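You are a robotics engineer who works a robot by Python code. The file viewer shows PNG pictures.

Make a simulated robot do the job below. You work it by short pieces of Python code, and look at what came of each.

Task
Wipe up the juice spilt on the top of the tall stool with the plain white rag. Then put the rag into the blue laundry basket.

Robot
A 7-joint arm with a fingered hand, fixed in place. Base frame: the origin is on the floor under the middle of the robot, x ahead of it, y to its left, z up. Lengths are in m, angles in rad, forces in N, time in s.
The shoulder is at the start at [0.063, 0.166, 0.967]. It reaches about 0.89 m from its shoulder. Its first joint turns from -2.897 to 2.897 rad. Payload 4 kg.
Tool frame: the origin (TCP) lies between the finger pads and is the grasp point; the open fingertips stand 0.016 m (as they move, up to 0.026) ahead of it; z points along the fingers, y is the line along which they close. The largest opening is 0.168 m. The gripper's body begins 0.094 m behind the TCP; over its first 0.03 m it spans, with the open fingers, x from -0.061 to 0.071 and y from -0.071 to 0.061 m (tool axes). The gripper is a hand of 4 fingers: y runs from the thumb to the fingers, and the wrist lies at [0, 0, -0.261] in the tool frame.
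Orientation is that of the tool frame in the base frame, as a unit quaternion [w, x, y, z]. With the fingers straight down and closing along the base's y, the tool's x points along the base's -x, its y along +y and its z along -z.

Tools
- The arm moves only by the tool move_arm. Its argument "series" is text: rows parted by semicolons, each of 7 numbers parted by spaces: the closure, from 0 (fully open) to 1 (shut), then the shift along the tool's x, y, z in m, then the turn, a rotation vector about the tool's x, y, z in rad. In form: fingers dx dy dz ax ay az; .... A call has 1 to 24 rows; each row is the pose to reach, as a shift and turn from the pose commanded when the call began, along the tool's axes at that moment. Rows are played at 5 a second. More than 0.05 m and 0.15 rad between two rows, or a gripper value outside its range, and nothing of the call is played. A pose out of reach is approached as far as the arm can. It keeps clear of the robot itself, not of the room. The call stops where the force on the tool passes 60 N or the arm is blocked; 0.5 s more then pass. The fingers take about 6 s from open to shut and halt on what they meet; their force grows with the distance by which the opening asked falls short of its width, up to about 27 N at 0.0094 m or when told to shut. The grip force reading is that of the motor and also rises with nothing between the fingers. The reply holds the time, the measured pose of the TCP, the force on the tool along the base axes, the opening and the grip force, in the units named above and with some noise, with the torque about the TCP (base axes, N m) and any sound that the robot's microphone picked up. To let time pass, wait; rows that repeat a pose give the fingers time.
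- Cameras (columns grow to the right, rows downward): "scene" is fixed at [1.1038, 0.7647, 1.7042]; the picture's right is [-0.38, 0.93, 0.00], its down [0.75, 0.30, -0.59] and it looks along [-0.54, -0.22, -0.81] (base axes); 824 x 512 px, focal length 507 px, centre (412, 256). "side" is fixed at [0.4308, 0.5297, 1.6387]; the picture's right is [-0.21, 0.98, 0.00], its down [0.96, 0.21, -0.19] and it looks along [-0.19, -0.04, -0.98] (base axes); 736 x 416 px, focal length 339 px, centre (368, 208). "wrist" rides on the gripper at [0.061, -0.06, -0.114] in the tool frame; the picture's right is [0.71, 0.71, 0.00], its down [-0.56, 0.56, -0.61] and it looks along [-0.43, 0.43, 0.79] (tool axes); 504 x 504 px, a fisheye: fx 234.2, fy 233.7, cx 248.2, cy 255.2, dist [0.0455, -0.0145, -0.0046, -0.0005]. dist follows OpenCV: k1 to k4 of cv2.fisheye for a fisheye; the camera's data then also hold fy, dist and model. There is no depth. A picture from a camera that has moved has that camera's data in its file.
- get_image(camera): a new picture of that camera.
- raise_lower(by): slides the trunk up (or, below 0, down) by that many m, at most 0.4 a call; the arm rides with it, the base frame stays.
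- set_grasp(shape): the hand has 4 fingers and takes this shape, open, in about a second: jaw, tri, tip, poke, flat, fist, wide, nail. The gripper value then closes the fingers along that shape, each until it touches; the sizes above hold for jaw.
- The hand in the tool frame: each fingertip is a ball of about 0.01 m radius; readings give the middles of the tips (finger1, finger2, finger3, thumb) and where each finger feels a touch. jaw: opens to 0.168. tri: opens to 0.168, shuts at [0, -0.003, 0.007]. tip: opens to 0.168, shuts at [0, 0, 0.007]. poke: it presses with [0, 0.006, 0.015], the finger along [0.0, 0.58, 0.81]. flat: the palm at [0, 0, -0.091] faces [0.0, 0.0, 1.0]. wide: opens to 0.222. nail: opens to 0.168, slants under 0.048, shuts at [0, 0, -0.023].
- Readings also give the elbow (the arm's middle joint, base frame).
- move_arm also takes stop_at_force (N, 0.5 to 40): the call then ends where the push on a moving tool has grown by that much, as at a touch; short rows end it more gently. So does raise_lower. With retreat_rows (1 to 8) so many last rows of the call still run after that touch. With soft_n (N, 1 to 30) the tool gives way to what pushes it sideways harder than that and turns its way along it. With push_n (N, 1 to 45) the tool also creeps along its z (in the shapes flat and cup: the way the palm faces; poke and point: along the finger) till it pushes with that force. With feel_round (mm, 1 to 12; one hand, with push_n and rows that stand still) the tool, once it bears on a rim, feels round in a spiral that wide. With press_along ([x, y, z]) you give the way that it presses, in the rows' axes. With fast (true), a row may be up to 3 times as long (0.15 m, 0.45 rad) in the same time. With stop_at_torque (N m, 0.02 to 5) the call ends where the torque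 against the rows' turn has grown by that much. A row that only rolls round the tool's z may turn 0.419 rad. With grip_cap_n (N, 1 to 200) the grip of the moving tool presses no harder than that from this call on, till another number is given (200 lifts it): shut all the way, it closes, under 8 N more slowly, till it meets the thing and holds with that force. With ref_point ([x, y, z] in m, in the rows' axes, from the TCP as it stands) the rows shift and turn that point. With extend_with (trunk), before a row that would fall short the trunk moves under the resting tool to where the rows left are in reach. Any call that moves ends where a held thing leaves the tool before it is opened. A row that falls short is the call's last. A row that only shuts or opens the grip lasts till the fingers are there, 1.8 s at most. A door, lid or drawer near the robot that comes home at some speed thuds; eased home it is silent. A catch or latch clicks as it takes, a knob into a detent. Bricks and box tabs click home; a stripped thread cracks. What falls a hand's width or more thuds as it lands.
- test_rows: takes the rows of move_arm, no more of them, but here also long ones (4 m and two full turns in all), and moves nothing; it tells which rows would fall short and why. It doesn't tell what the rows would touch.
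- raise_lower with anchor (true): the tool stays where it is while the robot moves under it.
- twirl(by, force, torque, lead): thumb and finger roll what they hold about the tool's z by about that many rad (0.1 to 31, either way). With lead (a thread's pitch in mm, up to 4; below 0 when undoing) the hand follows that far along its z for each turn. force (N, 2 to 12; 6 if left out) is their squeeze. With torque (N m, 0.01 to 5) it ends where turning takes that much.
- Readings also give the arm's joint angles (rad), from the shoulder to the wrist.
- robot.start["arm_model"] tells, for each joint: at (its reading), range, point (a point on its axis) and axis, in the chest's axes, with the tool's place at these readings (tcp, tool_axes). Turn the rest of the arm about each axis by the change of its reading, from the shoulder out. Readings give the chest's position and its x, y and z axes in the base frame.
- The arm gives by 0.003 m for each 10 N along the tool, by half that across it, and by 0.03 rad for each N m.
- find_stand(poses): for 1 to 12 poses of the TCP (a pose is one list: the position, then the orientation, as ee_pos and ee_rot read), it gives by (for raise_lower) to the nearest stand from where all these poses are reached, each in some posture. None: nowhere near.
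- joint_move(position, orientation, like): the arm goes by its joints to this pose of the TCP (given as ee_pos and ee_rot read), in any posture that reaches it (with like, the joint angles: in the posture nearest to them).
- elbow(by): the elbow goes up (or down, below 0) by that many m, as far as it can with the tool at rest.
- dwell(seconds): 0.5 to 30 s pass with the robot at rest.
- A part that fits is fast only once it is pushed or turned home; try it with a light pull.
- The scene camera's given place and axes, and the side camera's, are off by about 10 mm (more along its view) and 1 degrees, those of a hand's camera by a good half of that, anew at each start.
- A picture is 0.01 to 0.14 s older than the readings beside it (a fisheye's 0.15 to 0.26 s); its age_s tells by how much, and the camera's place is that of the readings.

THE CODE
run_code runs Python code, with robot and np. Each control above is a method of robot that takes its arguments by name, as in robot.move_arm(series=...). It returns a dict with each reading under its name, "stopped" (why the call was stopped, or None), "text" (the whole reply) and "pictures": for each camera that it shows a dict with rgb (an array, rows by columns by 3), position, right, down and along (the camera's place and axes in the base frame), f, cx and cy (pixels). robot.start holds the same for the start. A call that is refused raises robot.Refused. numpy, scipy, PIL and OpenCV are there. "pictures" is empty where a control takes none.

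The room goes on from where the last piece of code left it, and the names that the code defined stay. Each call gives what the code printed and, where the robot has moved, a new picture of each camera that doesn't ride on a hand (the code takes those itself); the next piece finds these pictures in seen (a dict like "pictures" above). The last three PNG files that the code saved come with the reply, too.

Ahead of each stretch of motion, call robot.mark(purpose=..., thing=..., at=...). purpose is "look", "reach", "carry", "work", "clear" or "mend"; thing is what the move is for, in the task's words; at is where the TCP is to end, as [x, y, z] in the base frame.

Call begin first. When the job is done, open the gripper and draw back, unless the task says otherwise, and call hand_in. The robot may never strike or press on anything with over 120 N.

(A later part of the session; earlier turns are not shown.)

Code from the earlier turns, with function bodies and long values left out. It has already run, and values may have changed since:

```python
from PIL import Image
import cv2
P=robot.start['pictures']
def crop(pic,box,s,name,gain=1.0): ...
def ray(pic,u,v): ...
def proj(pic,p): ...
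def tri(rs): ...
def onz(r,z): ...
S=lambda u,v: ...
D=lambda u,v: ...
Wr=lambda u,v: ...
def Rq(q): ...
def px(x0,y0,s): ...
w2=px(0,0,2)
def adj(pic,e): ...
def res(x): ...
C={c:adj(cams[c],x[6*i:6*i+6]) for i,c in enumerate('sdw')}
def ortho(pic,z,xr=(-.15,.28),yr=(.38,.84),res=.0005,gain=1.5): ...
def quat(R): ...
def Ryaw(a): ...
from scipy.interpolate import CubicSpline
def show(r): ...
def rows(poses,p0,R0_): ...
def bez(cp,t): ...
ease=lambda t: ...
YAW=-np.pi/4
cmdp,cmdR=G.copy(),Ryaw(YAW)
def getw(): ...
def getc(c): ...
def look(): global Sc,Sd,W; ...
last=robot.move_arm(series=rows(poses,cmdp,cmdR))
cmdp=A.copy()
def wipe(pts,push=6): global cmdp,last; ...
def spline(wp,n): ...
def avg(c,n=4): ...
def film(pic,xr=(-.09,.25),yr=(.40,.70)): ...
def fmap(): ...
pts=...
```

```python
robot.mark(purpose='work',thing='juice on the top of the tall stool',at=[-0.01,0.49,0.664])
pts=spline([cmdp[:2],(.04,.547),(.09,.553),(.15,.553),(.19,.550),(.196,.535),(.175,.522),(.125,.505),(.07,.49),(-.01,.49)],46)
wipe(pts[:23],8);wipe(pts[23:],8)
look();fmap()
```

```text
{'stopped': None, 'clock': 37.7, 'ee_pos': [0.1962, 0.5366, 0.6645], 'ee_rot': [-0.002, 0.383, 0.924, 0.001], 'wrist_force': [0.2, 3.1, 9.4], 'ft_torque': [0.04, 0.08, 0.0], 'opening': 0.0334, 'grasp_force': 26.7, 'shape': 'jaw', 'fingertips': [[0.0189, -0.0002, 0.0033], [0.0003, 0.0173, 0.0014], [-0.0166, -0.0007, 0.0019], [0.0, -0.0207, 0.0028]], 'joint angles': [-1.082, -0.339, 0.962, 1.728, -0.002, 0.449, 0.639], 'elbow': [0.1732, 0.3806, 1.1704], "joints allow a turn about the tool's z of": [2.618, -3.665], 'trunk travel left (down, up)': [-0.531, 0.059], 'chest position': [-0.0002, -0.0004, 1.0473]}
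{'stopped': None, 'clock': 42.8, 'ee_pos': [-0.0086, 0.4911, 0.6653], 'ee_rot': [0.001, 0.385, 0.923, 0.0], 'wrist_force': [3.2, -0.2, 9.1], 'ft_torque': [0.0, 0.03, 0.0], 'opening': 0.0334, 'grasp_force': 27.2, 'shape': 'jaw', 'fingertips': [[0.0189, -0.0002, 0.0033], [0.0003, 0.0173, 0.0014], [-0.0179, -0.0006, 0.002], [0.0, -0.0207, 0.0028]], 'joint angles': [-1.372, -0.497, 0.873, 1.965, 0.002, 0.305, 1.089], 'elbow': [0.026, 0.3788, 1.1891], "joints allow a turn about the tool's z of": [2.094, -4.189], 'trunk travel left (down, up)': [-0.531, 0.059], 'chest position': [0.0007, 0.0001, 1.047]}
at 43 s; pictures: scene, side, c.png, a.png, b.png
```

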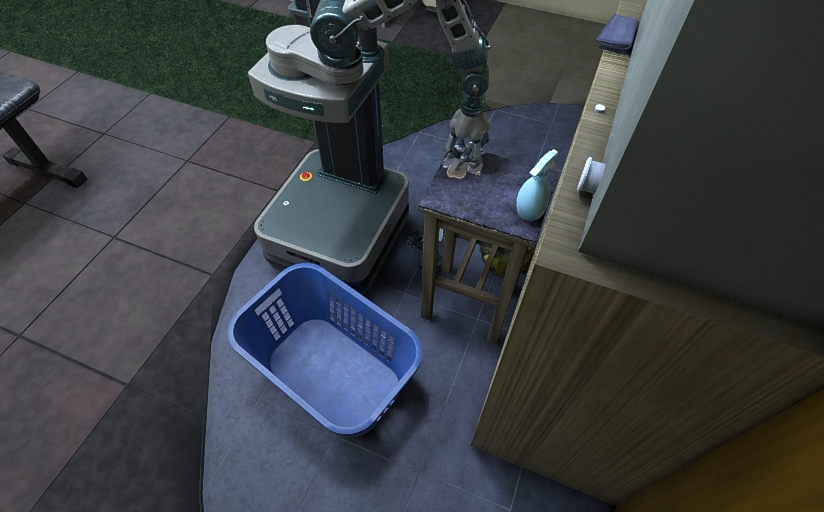

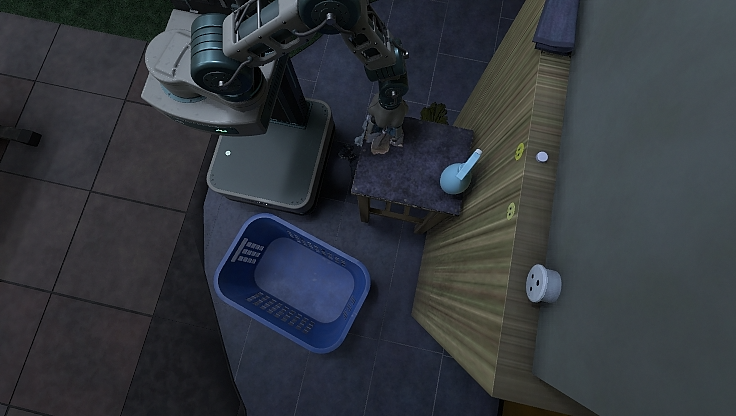

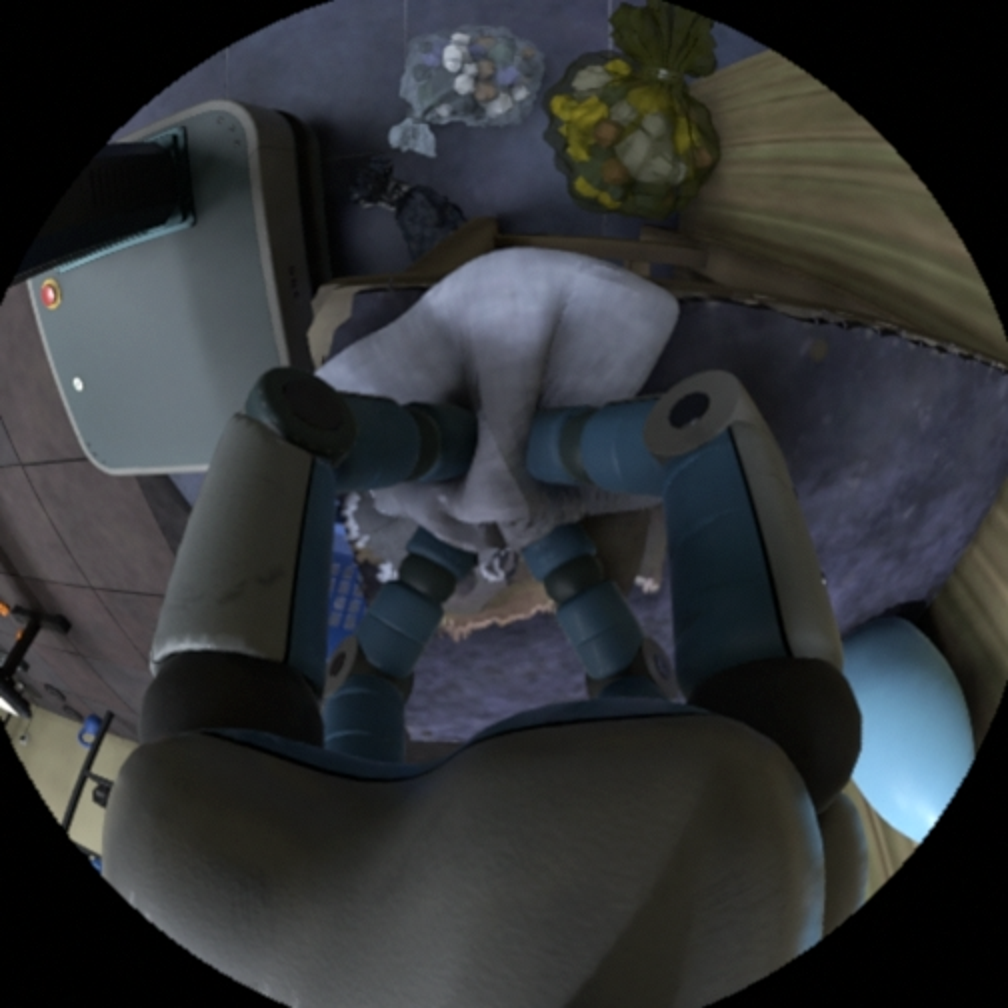

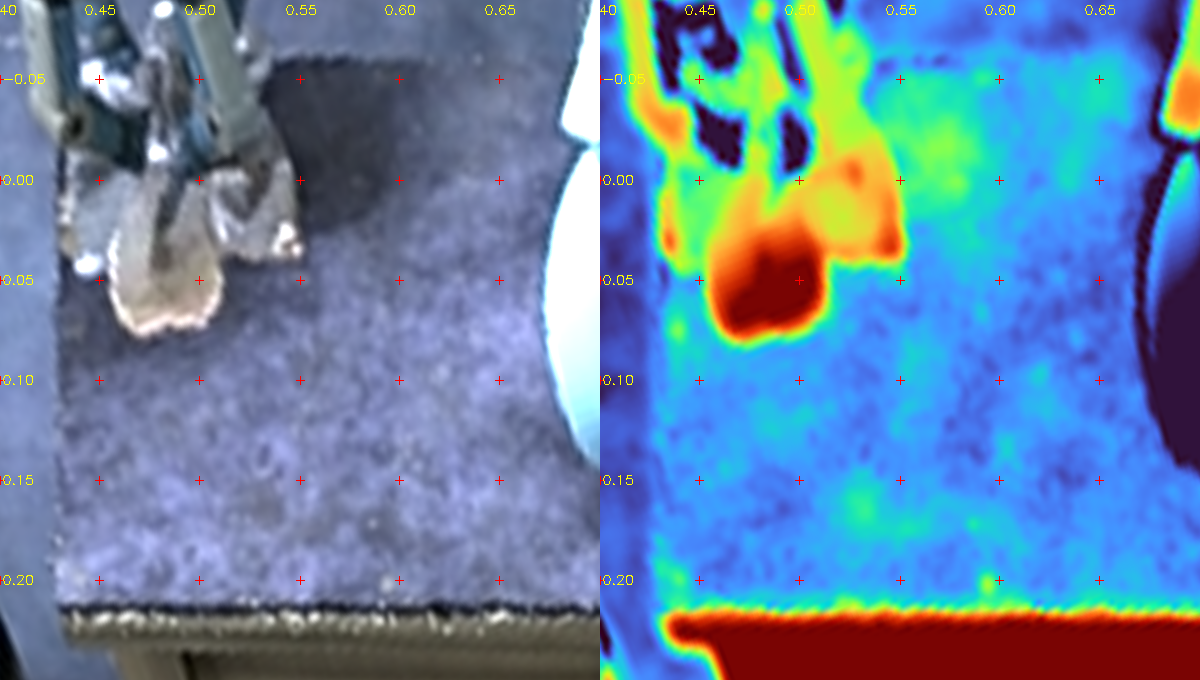

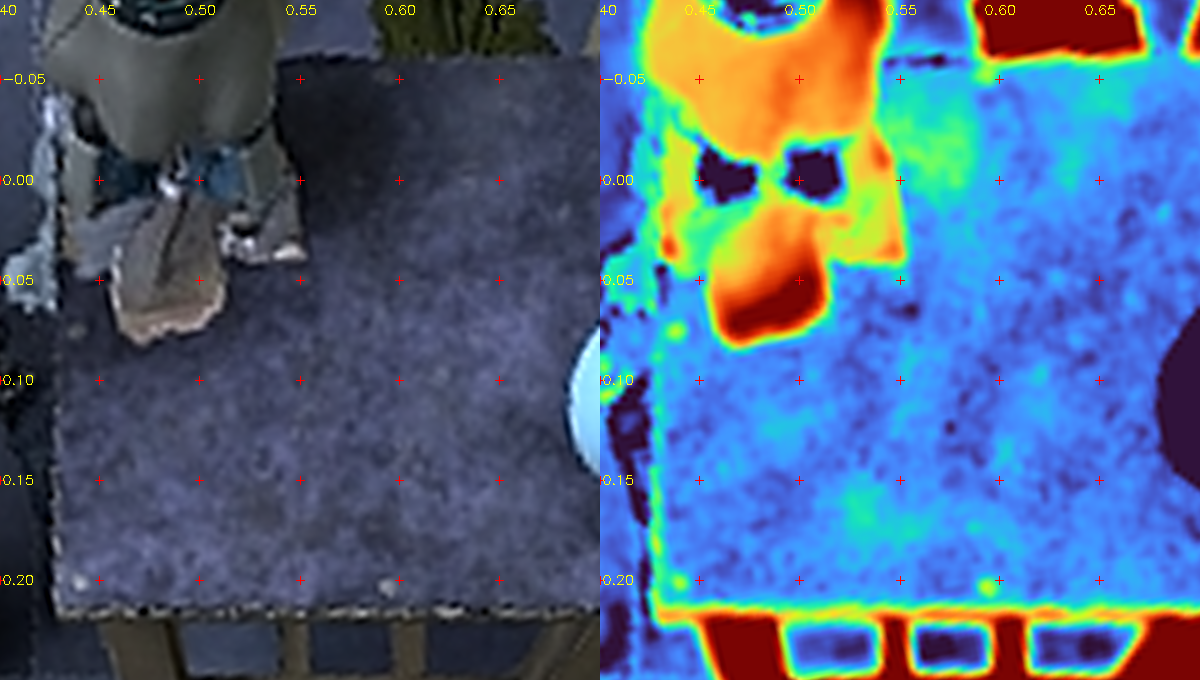

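```python
def lr(pic):
    a=cv2.GaussianBlur(pic['rgb'].astype(np.float32),(0,0),1.0);return np.log((a[...,0]+4)/(a[...,2]+4))
def dmap():
    out=[]
    for c in('scene','side'):
        p=avg(c,6);d=lr(p)-lr(P[c])
        def at(x,y):
            u=np.round(proj(p,[x,y,.644])).astype(int);return round(float(d[u[1]-1:u[1]+2,u[0]-1:u[0]+2].mean()),3)
        print(c,[at(*q) for q in[(.17,.55),(.14,.56),(.2,.545),(.18,.52),(.11,.565)]],'ref',[at(*q) for q in[(.17,.62),(.12,.61),(.18,.46)]])
        p['rgb']=cv2.applyColorMap(np.clip((d+.1)/.3*255,0,255).astype(np.uint8),cv2.COLORMAP_TURBO)[...,::-1]
        out.append(ortho(p,.644,(-.09,.25),(.40,.70),gain=1.))
    Image.fromarray(np.hstack(out)).save('c.png')
dmap()
for p in([.52,.25,.15],[.52,.25,.11],[.50,.25,.11]):
    print(p,robot.find_stand(poses=[p+quat(Ryaw(-1.5))])['text'])
```

```text
scene [0.023, 0.014, 0.016, 0.009, 0.008] ref [-0.006, 0.003, 0.005]
side [0.019, 0.021, 0.034, 0.019, 0.002] ref [-0.002, -0.004, -0.0]
[0.52, 0.25, 0.15] by: -0.3
[0.52, 0.25, 0.11] by: -0.4
[0.5, 0.25, 0.11] by: -0.4
at 43 s; pictures: scene, side, c.png
```

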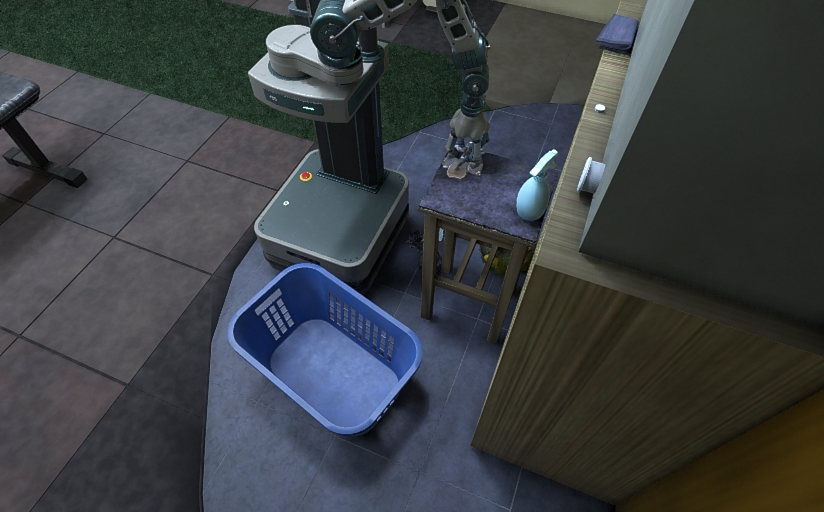

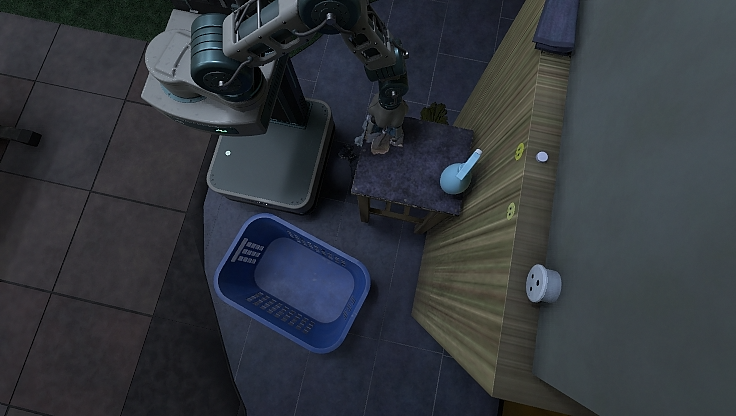

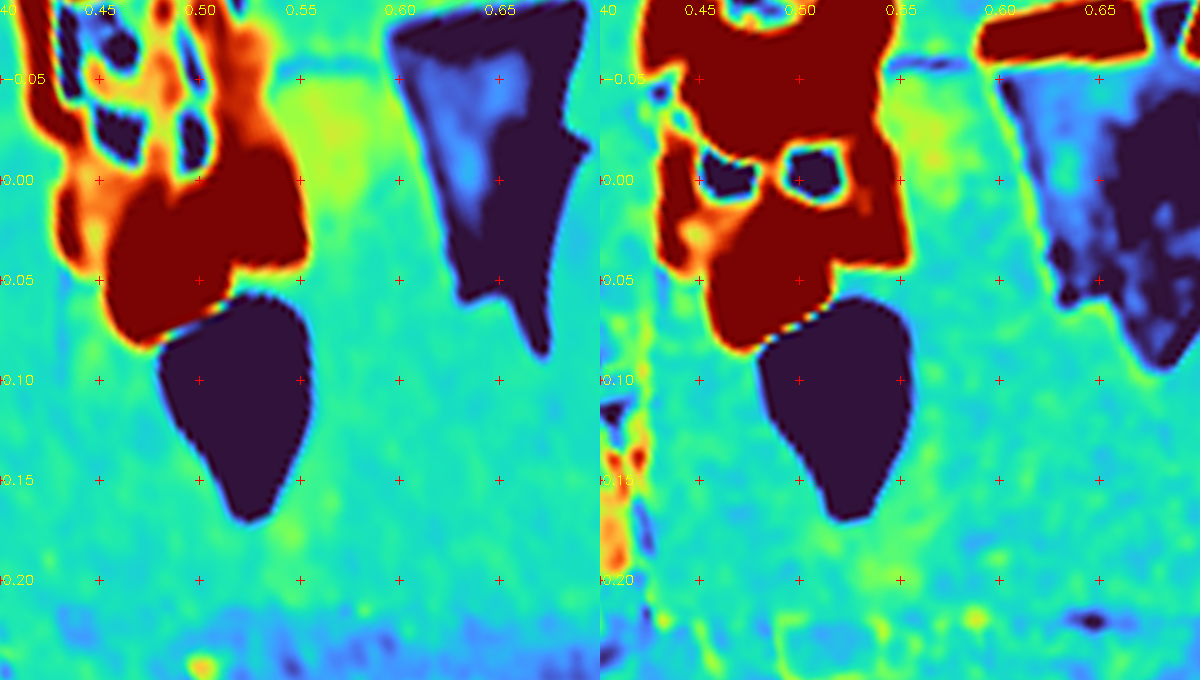

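```python
robot.mark(purpose='work',thing='juice on the top of the tall stool',at=[0.198,0.542,0.664])
wipe(spline([cmdp[:2],(.05,.508),(.11,.526),(.16,.538),(.198,.542)],22),8)
B=np.array([.53,.255,.52]);YB=np.radians(-95)
n=17
poses=[(1,bez([cmdp,[.20,.54,.80],[.50,.32,.76],B],ease((i+1)/n)),Ryaw(YAW+(YB-YAW)*ease(max(0,i-1)/(n-2)))) for i in range(n)]
print(np.round([np.linalg.norm(b[1]-a[1]) for a,b in zip(poses[:-1],poses[1:])],3))
ser=rows(poses,cmdp,cmdR)
t=robot.test_rows(series=ser);print(t['text'])
if not last['stopped'] and t['text'].startswith('every row is in reach'):
    robot.mark(purpose='carry',thing='plain white rag into the blue laundry basket',at=[.53,.255,.12])
    last=robot.move_arm(series=ser);show(last);cmdp,cmdR=B.copy(),Ryaw(YB)
    fmap();dmap()
```

```text
{'stopped': None, 'clock': 47.6, 'ee_pos': [0.1973, 0.5425, 0.6655], 'ee_rot': [-0.002, 0.383, 0.924, -0.001], 'wrist_force': [-3.0, 1.5, 8.3], 'ft_torque': [0.04, 0.12, 0.04], 'opening': 0.0334, 'grasp_force': 27.2, 'shape': 'jaw', 'fingertips': [[0.0189, -0.0002, 0.0033], [0.0003, 0.0173, 0.0014], [-0.0156, -0.0006, 0.0027], [0.0, -0.0207, 0.0028]], 'joint angles': [-1.079, -0.34, 0.979, 1.686, -0.005, 0.478, 0.637], 'elbow': [0.1747, 0.3812, 1.1644], "joints allow a turn about the tool's z of": [2.618, -3.665], 'trunk travel left (down, up)': [-0.531, 0.059], 'chest position': [0.0002, 0.0003, 1.047]}
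[0.016 0.019 0.023 0.028 0.033 0.038 0.043 0.046 0.047 0.047 0.046 0.043
 0.04  0.036 0.031 0.025]
every row is in reach
fingertips at the last pose, as now bent (base frame): [[0.532, 0.274, 0.516], [0.547, 0.254, 0.517], [0.529, 0.24, 0.517], [0.51, 0.257, 0.516]]
{'stopped': None, 'clock': 51.4, 'ee_pos': [0.53, 0.2542, 0.5184], 'ee_rot': [0.003, 0.737, 0.676, -0.002], 'wrist_force': [0.4, -0.2, 0.1], 'ft_torque': [0.0, -0.01, 0.15], 'opening': 0.0324, 'grasp_force': 27.0, 'shape': 'jaw', 'fingertips': [[0.0182, 0.0003, 0.0033], [0.0003, 0.0166, 0.003], [-0.0156, 0.0, 0.0027], [-0.0001, -0.0193, 0.0033]], 'joint angles': [-0.485, -0.023, 1.431, 1.463, 0.005, 0.251, 0.592], 'elbow': [0.439, 0.2048, 1.0464], "joints allow a turn about the tool's z of": [2.618, -3.84], 'trunk travel left (down, up)': [-0.531, 0.059], 'chest position': [0.0003, 0.0018, 1.0474]}
scene [0.002, -0.004, -0.002, -0.002, -0.002] ref [-0.008, -0.001, 0.003]
side [0.0, 0.002, 0.008, 0.004, -0.0] ref [-0.003, -0.003, -0.002]
at 53 s; pictures: scene, side, a.png, b.png, c.png
```

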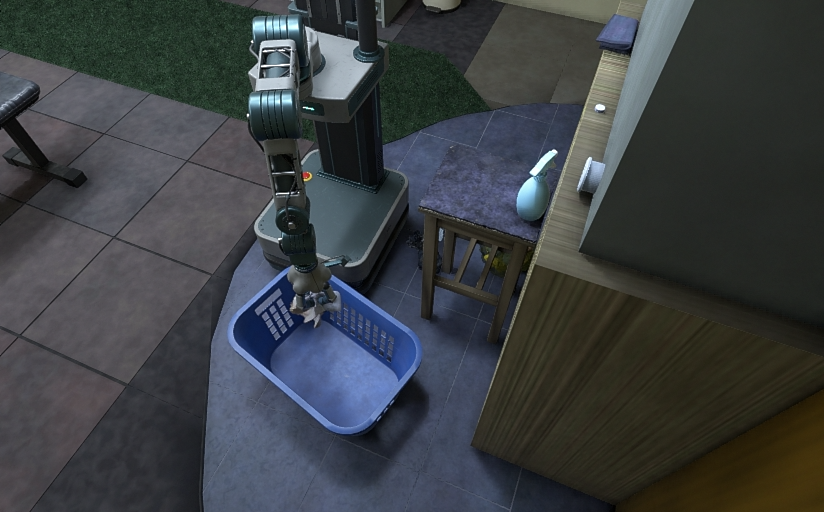

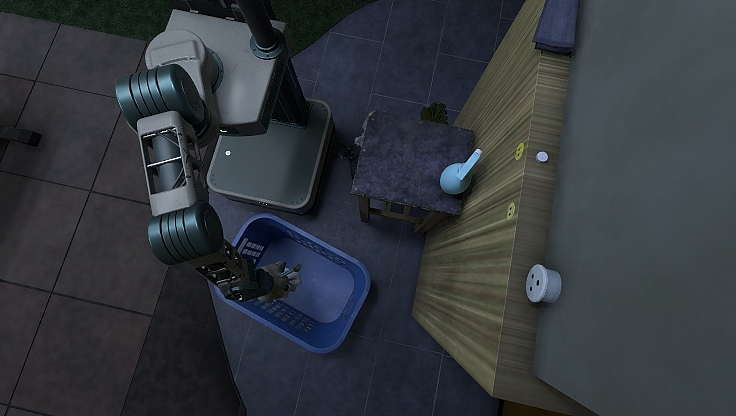

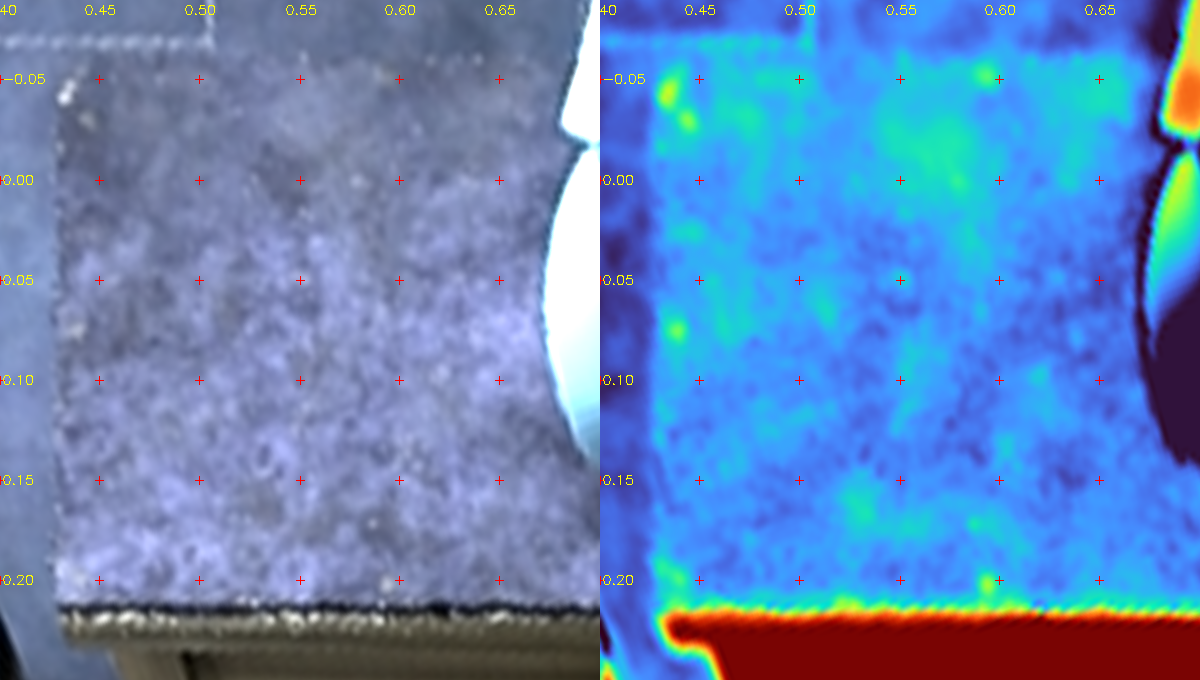

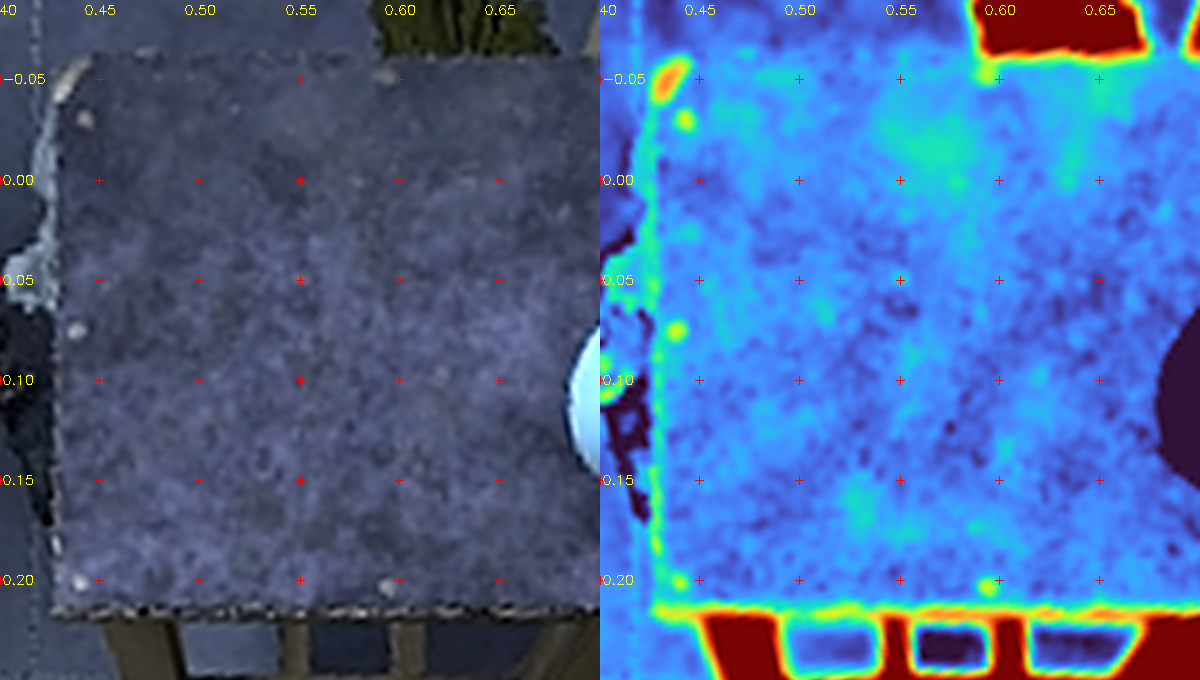

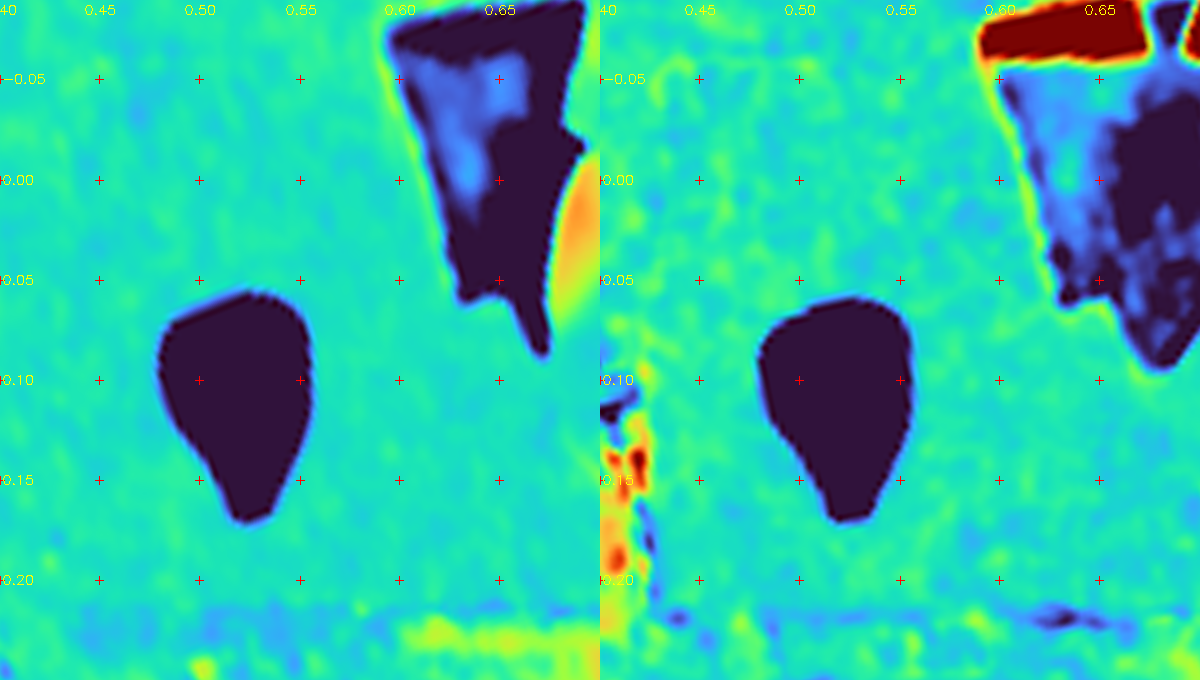

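```python
last=robot.raise_lower(by=-0.4);show(last)
cmdp=np.array(last['ee_pos'])
W=getw();crop(W,(0,0,504,504),2,'c.png',1.2);crop(getc('scene'),(200,200,460,460),4,'a.png',1.3)
print(robot.test_rows(series='1 0 0 0.045 0 0 0')['text'])
```

```text
{'stopped': None, 'clock': 57.9, 'ee_pos': [0.5307, 0.256, 0.1189], 'ee_rot': [-0.001, 0.737, 0.675, -0.001], 'wrist_force': [-0.4, 0.7, -0.1], 'ft_torque': [0.03, 0.01, 0.15], 'opening': 0.0328, 'grasp_force': 27.1, 'shape': 'jaw', 'fingertips': [[0.0182, 0.0003, 0.0033], [0.0003, 0.0166, 0.003], [-0.0156, 0.0, 0.0027], [-0.0001, -0.0193, 0.0033]], 'joint angles': [-0.497, 0.003, 1.433, 1.463, -0.002, 0.246, 0.585], 'elbow': [0.4388, 0.2015, 0.6509], 'trunk travel left (down, up)': [-0.131, 0.459], 'chest position': [-0.0002, 0.0004, 0.6486]}
every row is in reach
fingertips at the last pose, as now bent (base frame): [[0.532, 0.273, 0.071], [0.546, 0.254, 0.071], [0.529, 0.239, 0.071], [0.512, 0.257, 0.071]]
at 59 s; pictures: scene, side, c.png, a.png
```

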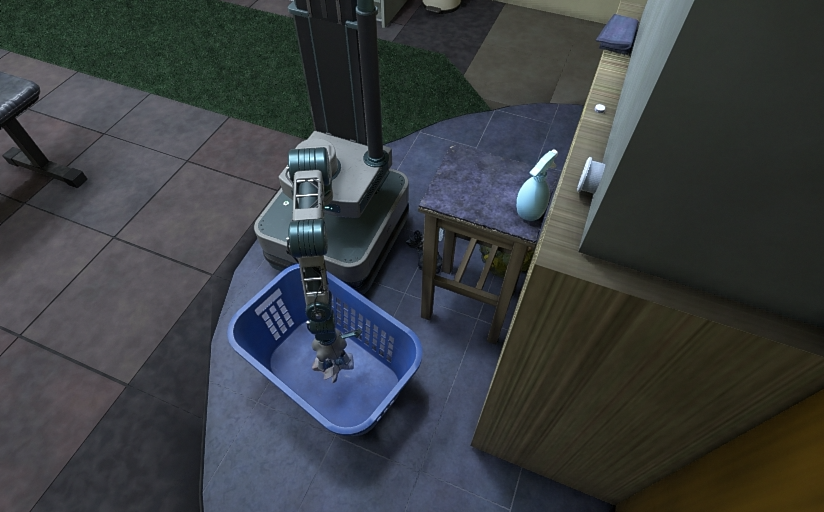

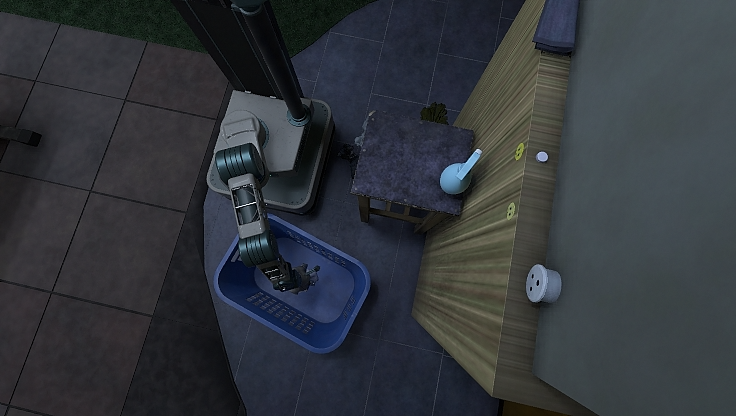

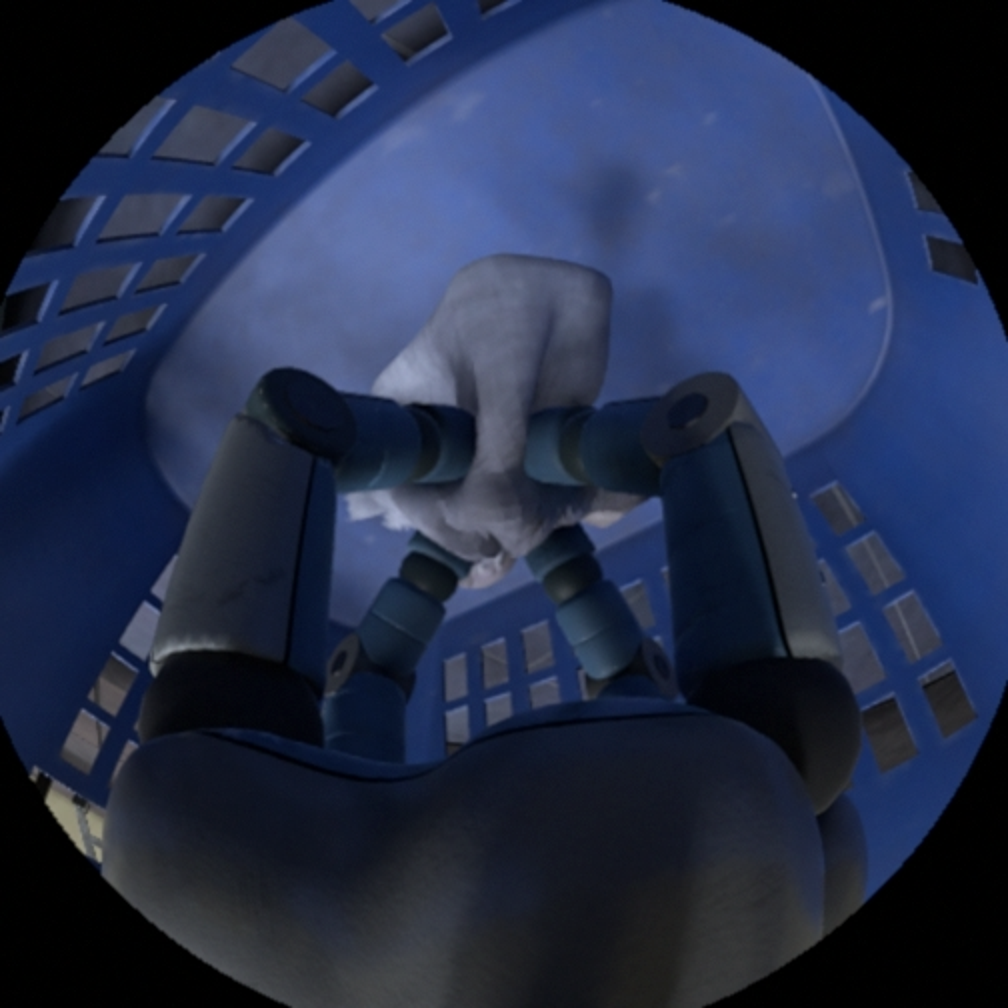

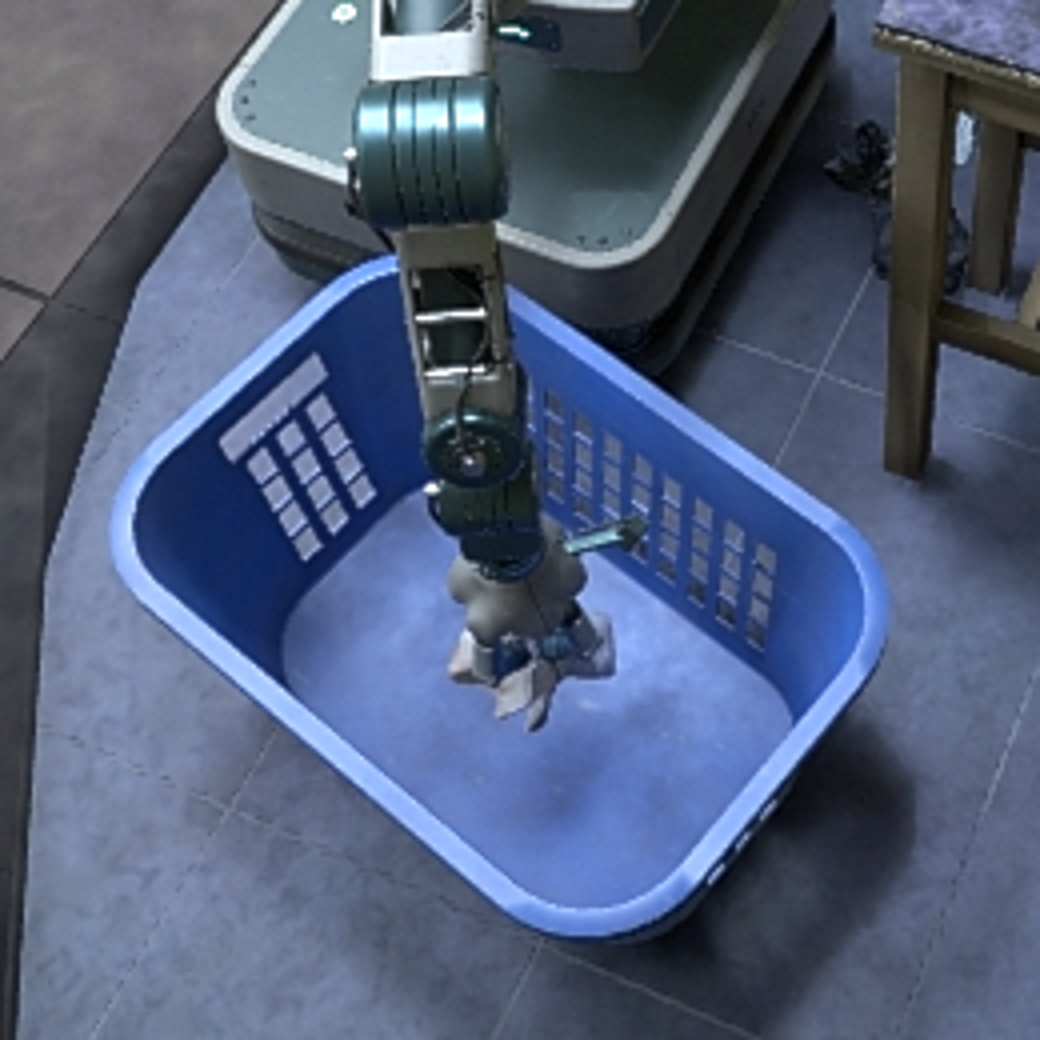

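```python
robot.mark(purpose='carry',thing='plain white rag into the blue laundry basket',at=[.53,.255,.066])
last=robot.move_arm(series='1 0 0 0.018 0 0 0; 1 0 0 0.04 0 0 0; 1 0 0 0.053 0 0 0');show(last)
robot.mark(purpose='clear',thing='plain white rag',at=[.53,.255,.45])
rs=[(c,0) for c in (.78,.72,.66,.60,.55,.5)]+[(.5*(1-(i+1)/15),-.385*ease((i+1)/15)) for i in range(15)]
ser='; '.join('%.3f 0 0 %.4f 0 0 0'%r for r in rs)
t=robot.test_rows(series=ser);print(t['text'])
if not last['stopped'] and t['text'].startswith('every row is in reach'):
    last=robot.move_arm(series=ser);show(last)
W=getw();crop(W,(0,0,504,504),2,'c.png',1.2);crop(getc('scene'),(200,110,620,460),2.8,'a.png',1.3)
```

```text
{'stopped': None, 'clock': 59.6, 'ee_pos': [0.5318, 0.2545, 0.0661], 'ee_rot': [-0.001, 0.737, 0.675, -0.001], 'wrist_force': [0.4, 0.3, 0.0], 'ft_torque': [-0.01, -0.01, 0.14], 'opening': 0.0328, 'grasp_force': 27.0, 'shape': 'jaw', 'fingertips': [[0.0182, 0.0003, 0.0033], [0.0003, 0.0166, 0.003], [-0.0156, 0.0, 0.0027], [-0.0001, -0.0193, 0.0033]], 'joint angles': [-0.497, 0.002, 1.644, 1.229, -0.002, 0.271, 0.585], 'elbow': [0.4341, 0.2012, 0.5949], "joints allow a turn about the tool's z of": [2.618, -3.84], 'trunk travel left (down, up)': [-0.131, 0.459], 'chest position': [-0.0003, 0.0004, 0.649]}
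every row is in reach
fingertips at the last pose, as now bent (base frame): [[0.532, 0.273, 0.448], [0.546, 0.254, 0.448], [0.529, 0.239, 0.448], [0.512, 0.257, 0.448]]
{'stopped': None, 'clock': 65.7, 'ee_pos': [0.5308, 0.256, 0.4509], 'ee_rot': [-0.001, 0.737, 0.675, -0.001], 'wrist_force': [-0.4, -0.4, 0.1], 'ft_torque': [0.01, 0.01, 0.0], 'opening': 0.1682, 'grasp_force': 0.0, 'shape': 'jaw', 'fingertips': [[0.0923, -0.0005, 0.0074], [0.0005, 0.0934, 0.0077], [-0.0929, -0.0002, 0.0071], [0.0005, -0.0918, 0.0074]], 'joint angles': [-0.489, -0.009, 0.391, 1.918, -0.003, 0.833, 0.59], 'elbow': [0.324, 0.1447, 0.8765], "joints allow a turn about the tool's z of": [2.618, -3.84], 'trunk travel left (down, up)': [-0.131, 0.459], 'chest position': [-0.0003, 0.0004, 0.649]}
at 66 s; pictures: scene, side, c.png, a.png
```

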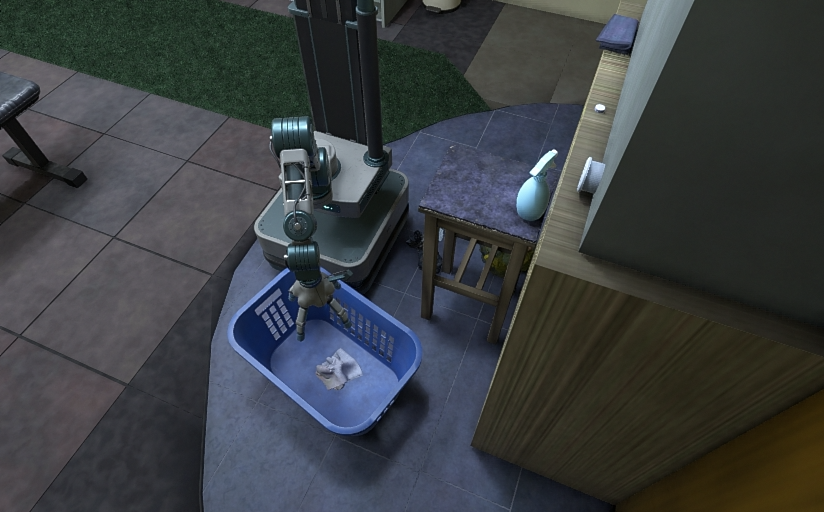

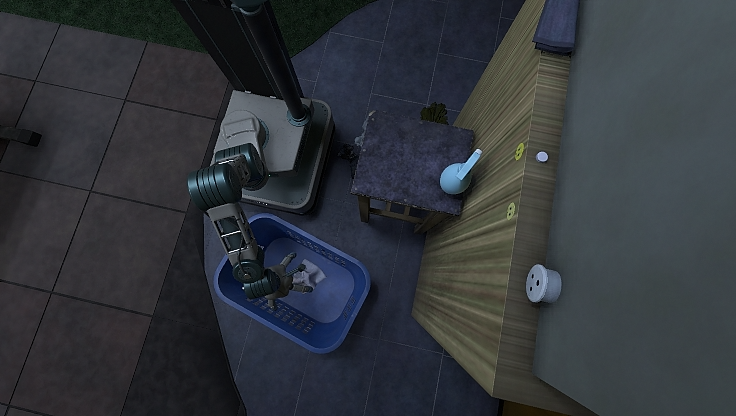

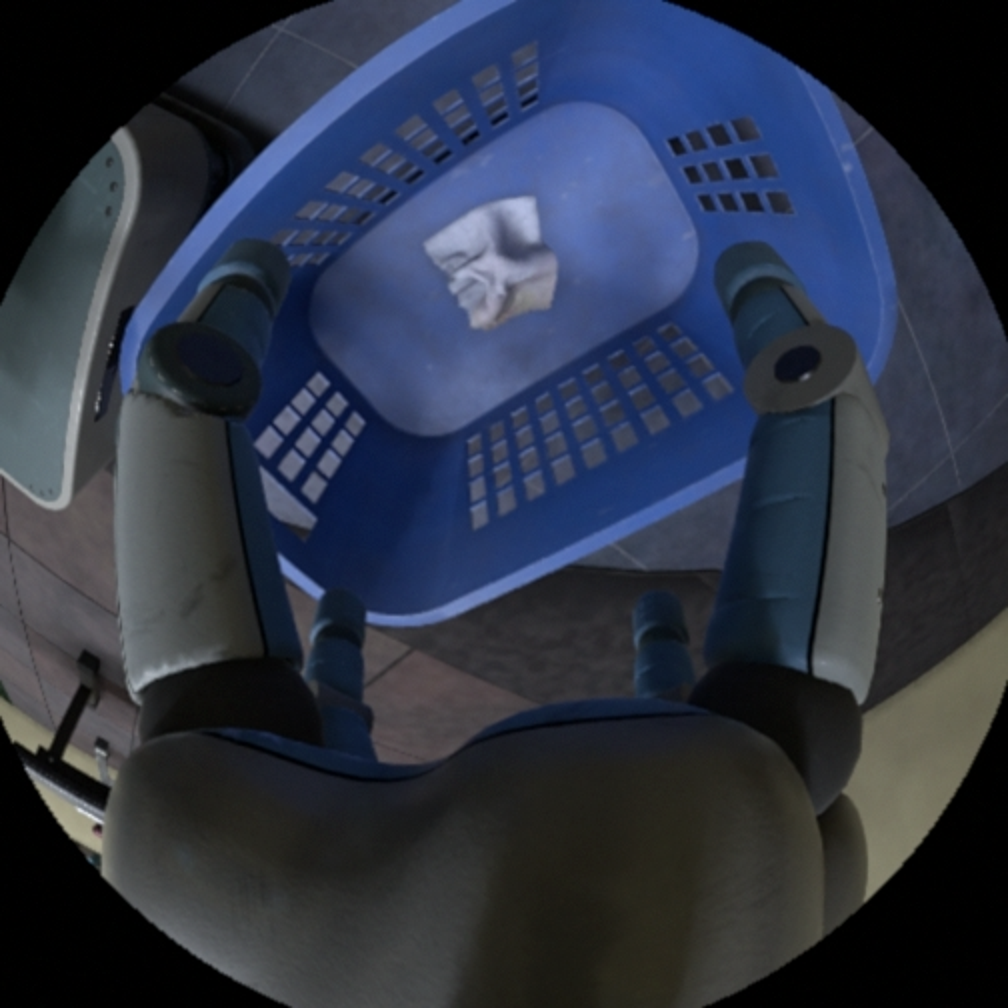

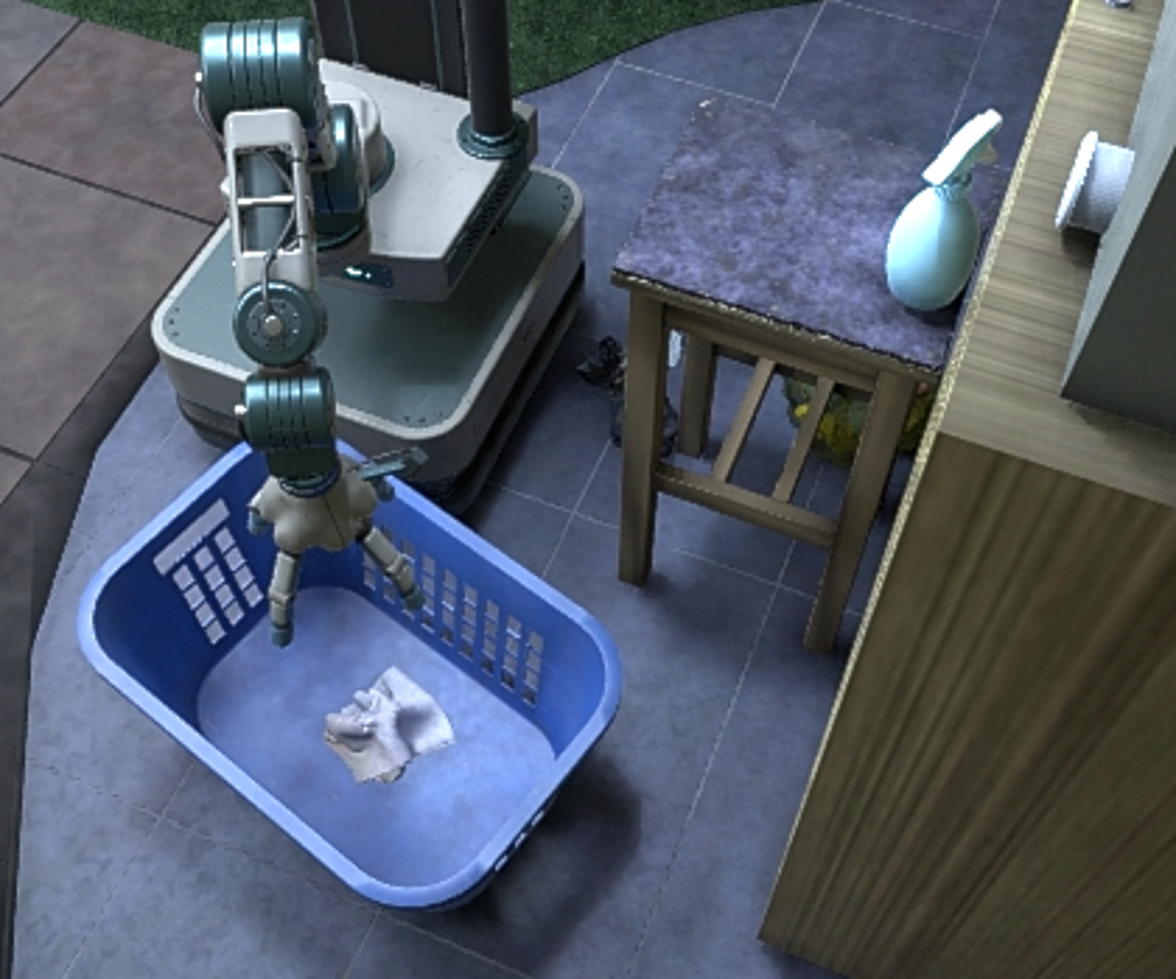

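Request:
hand_in()

```text
Handed in.
```

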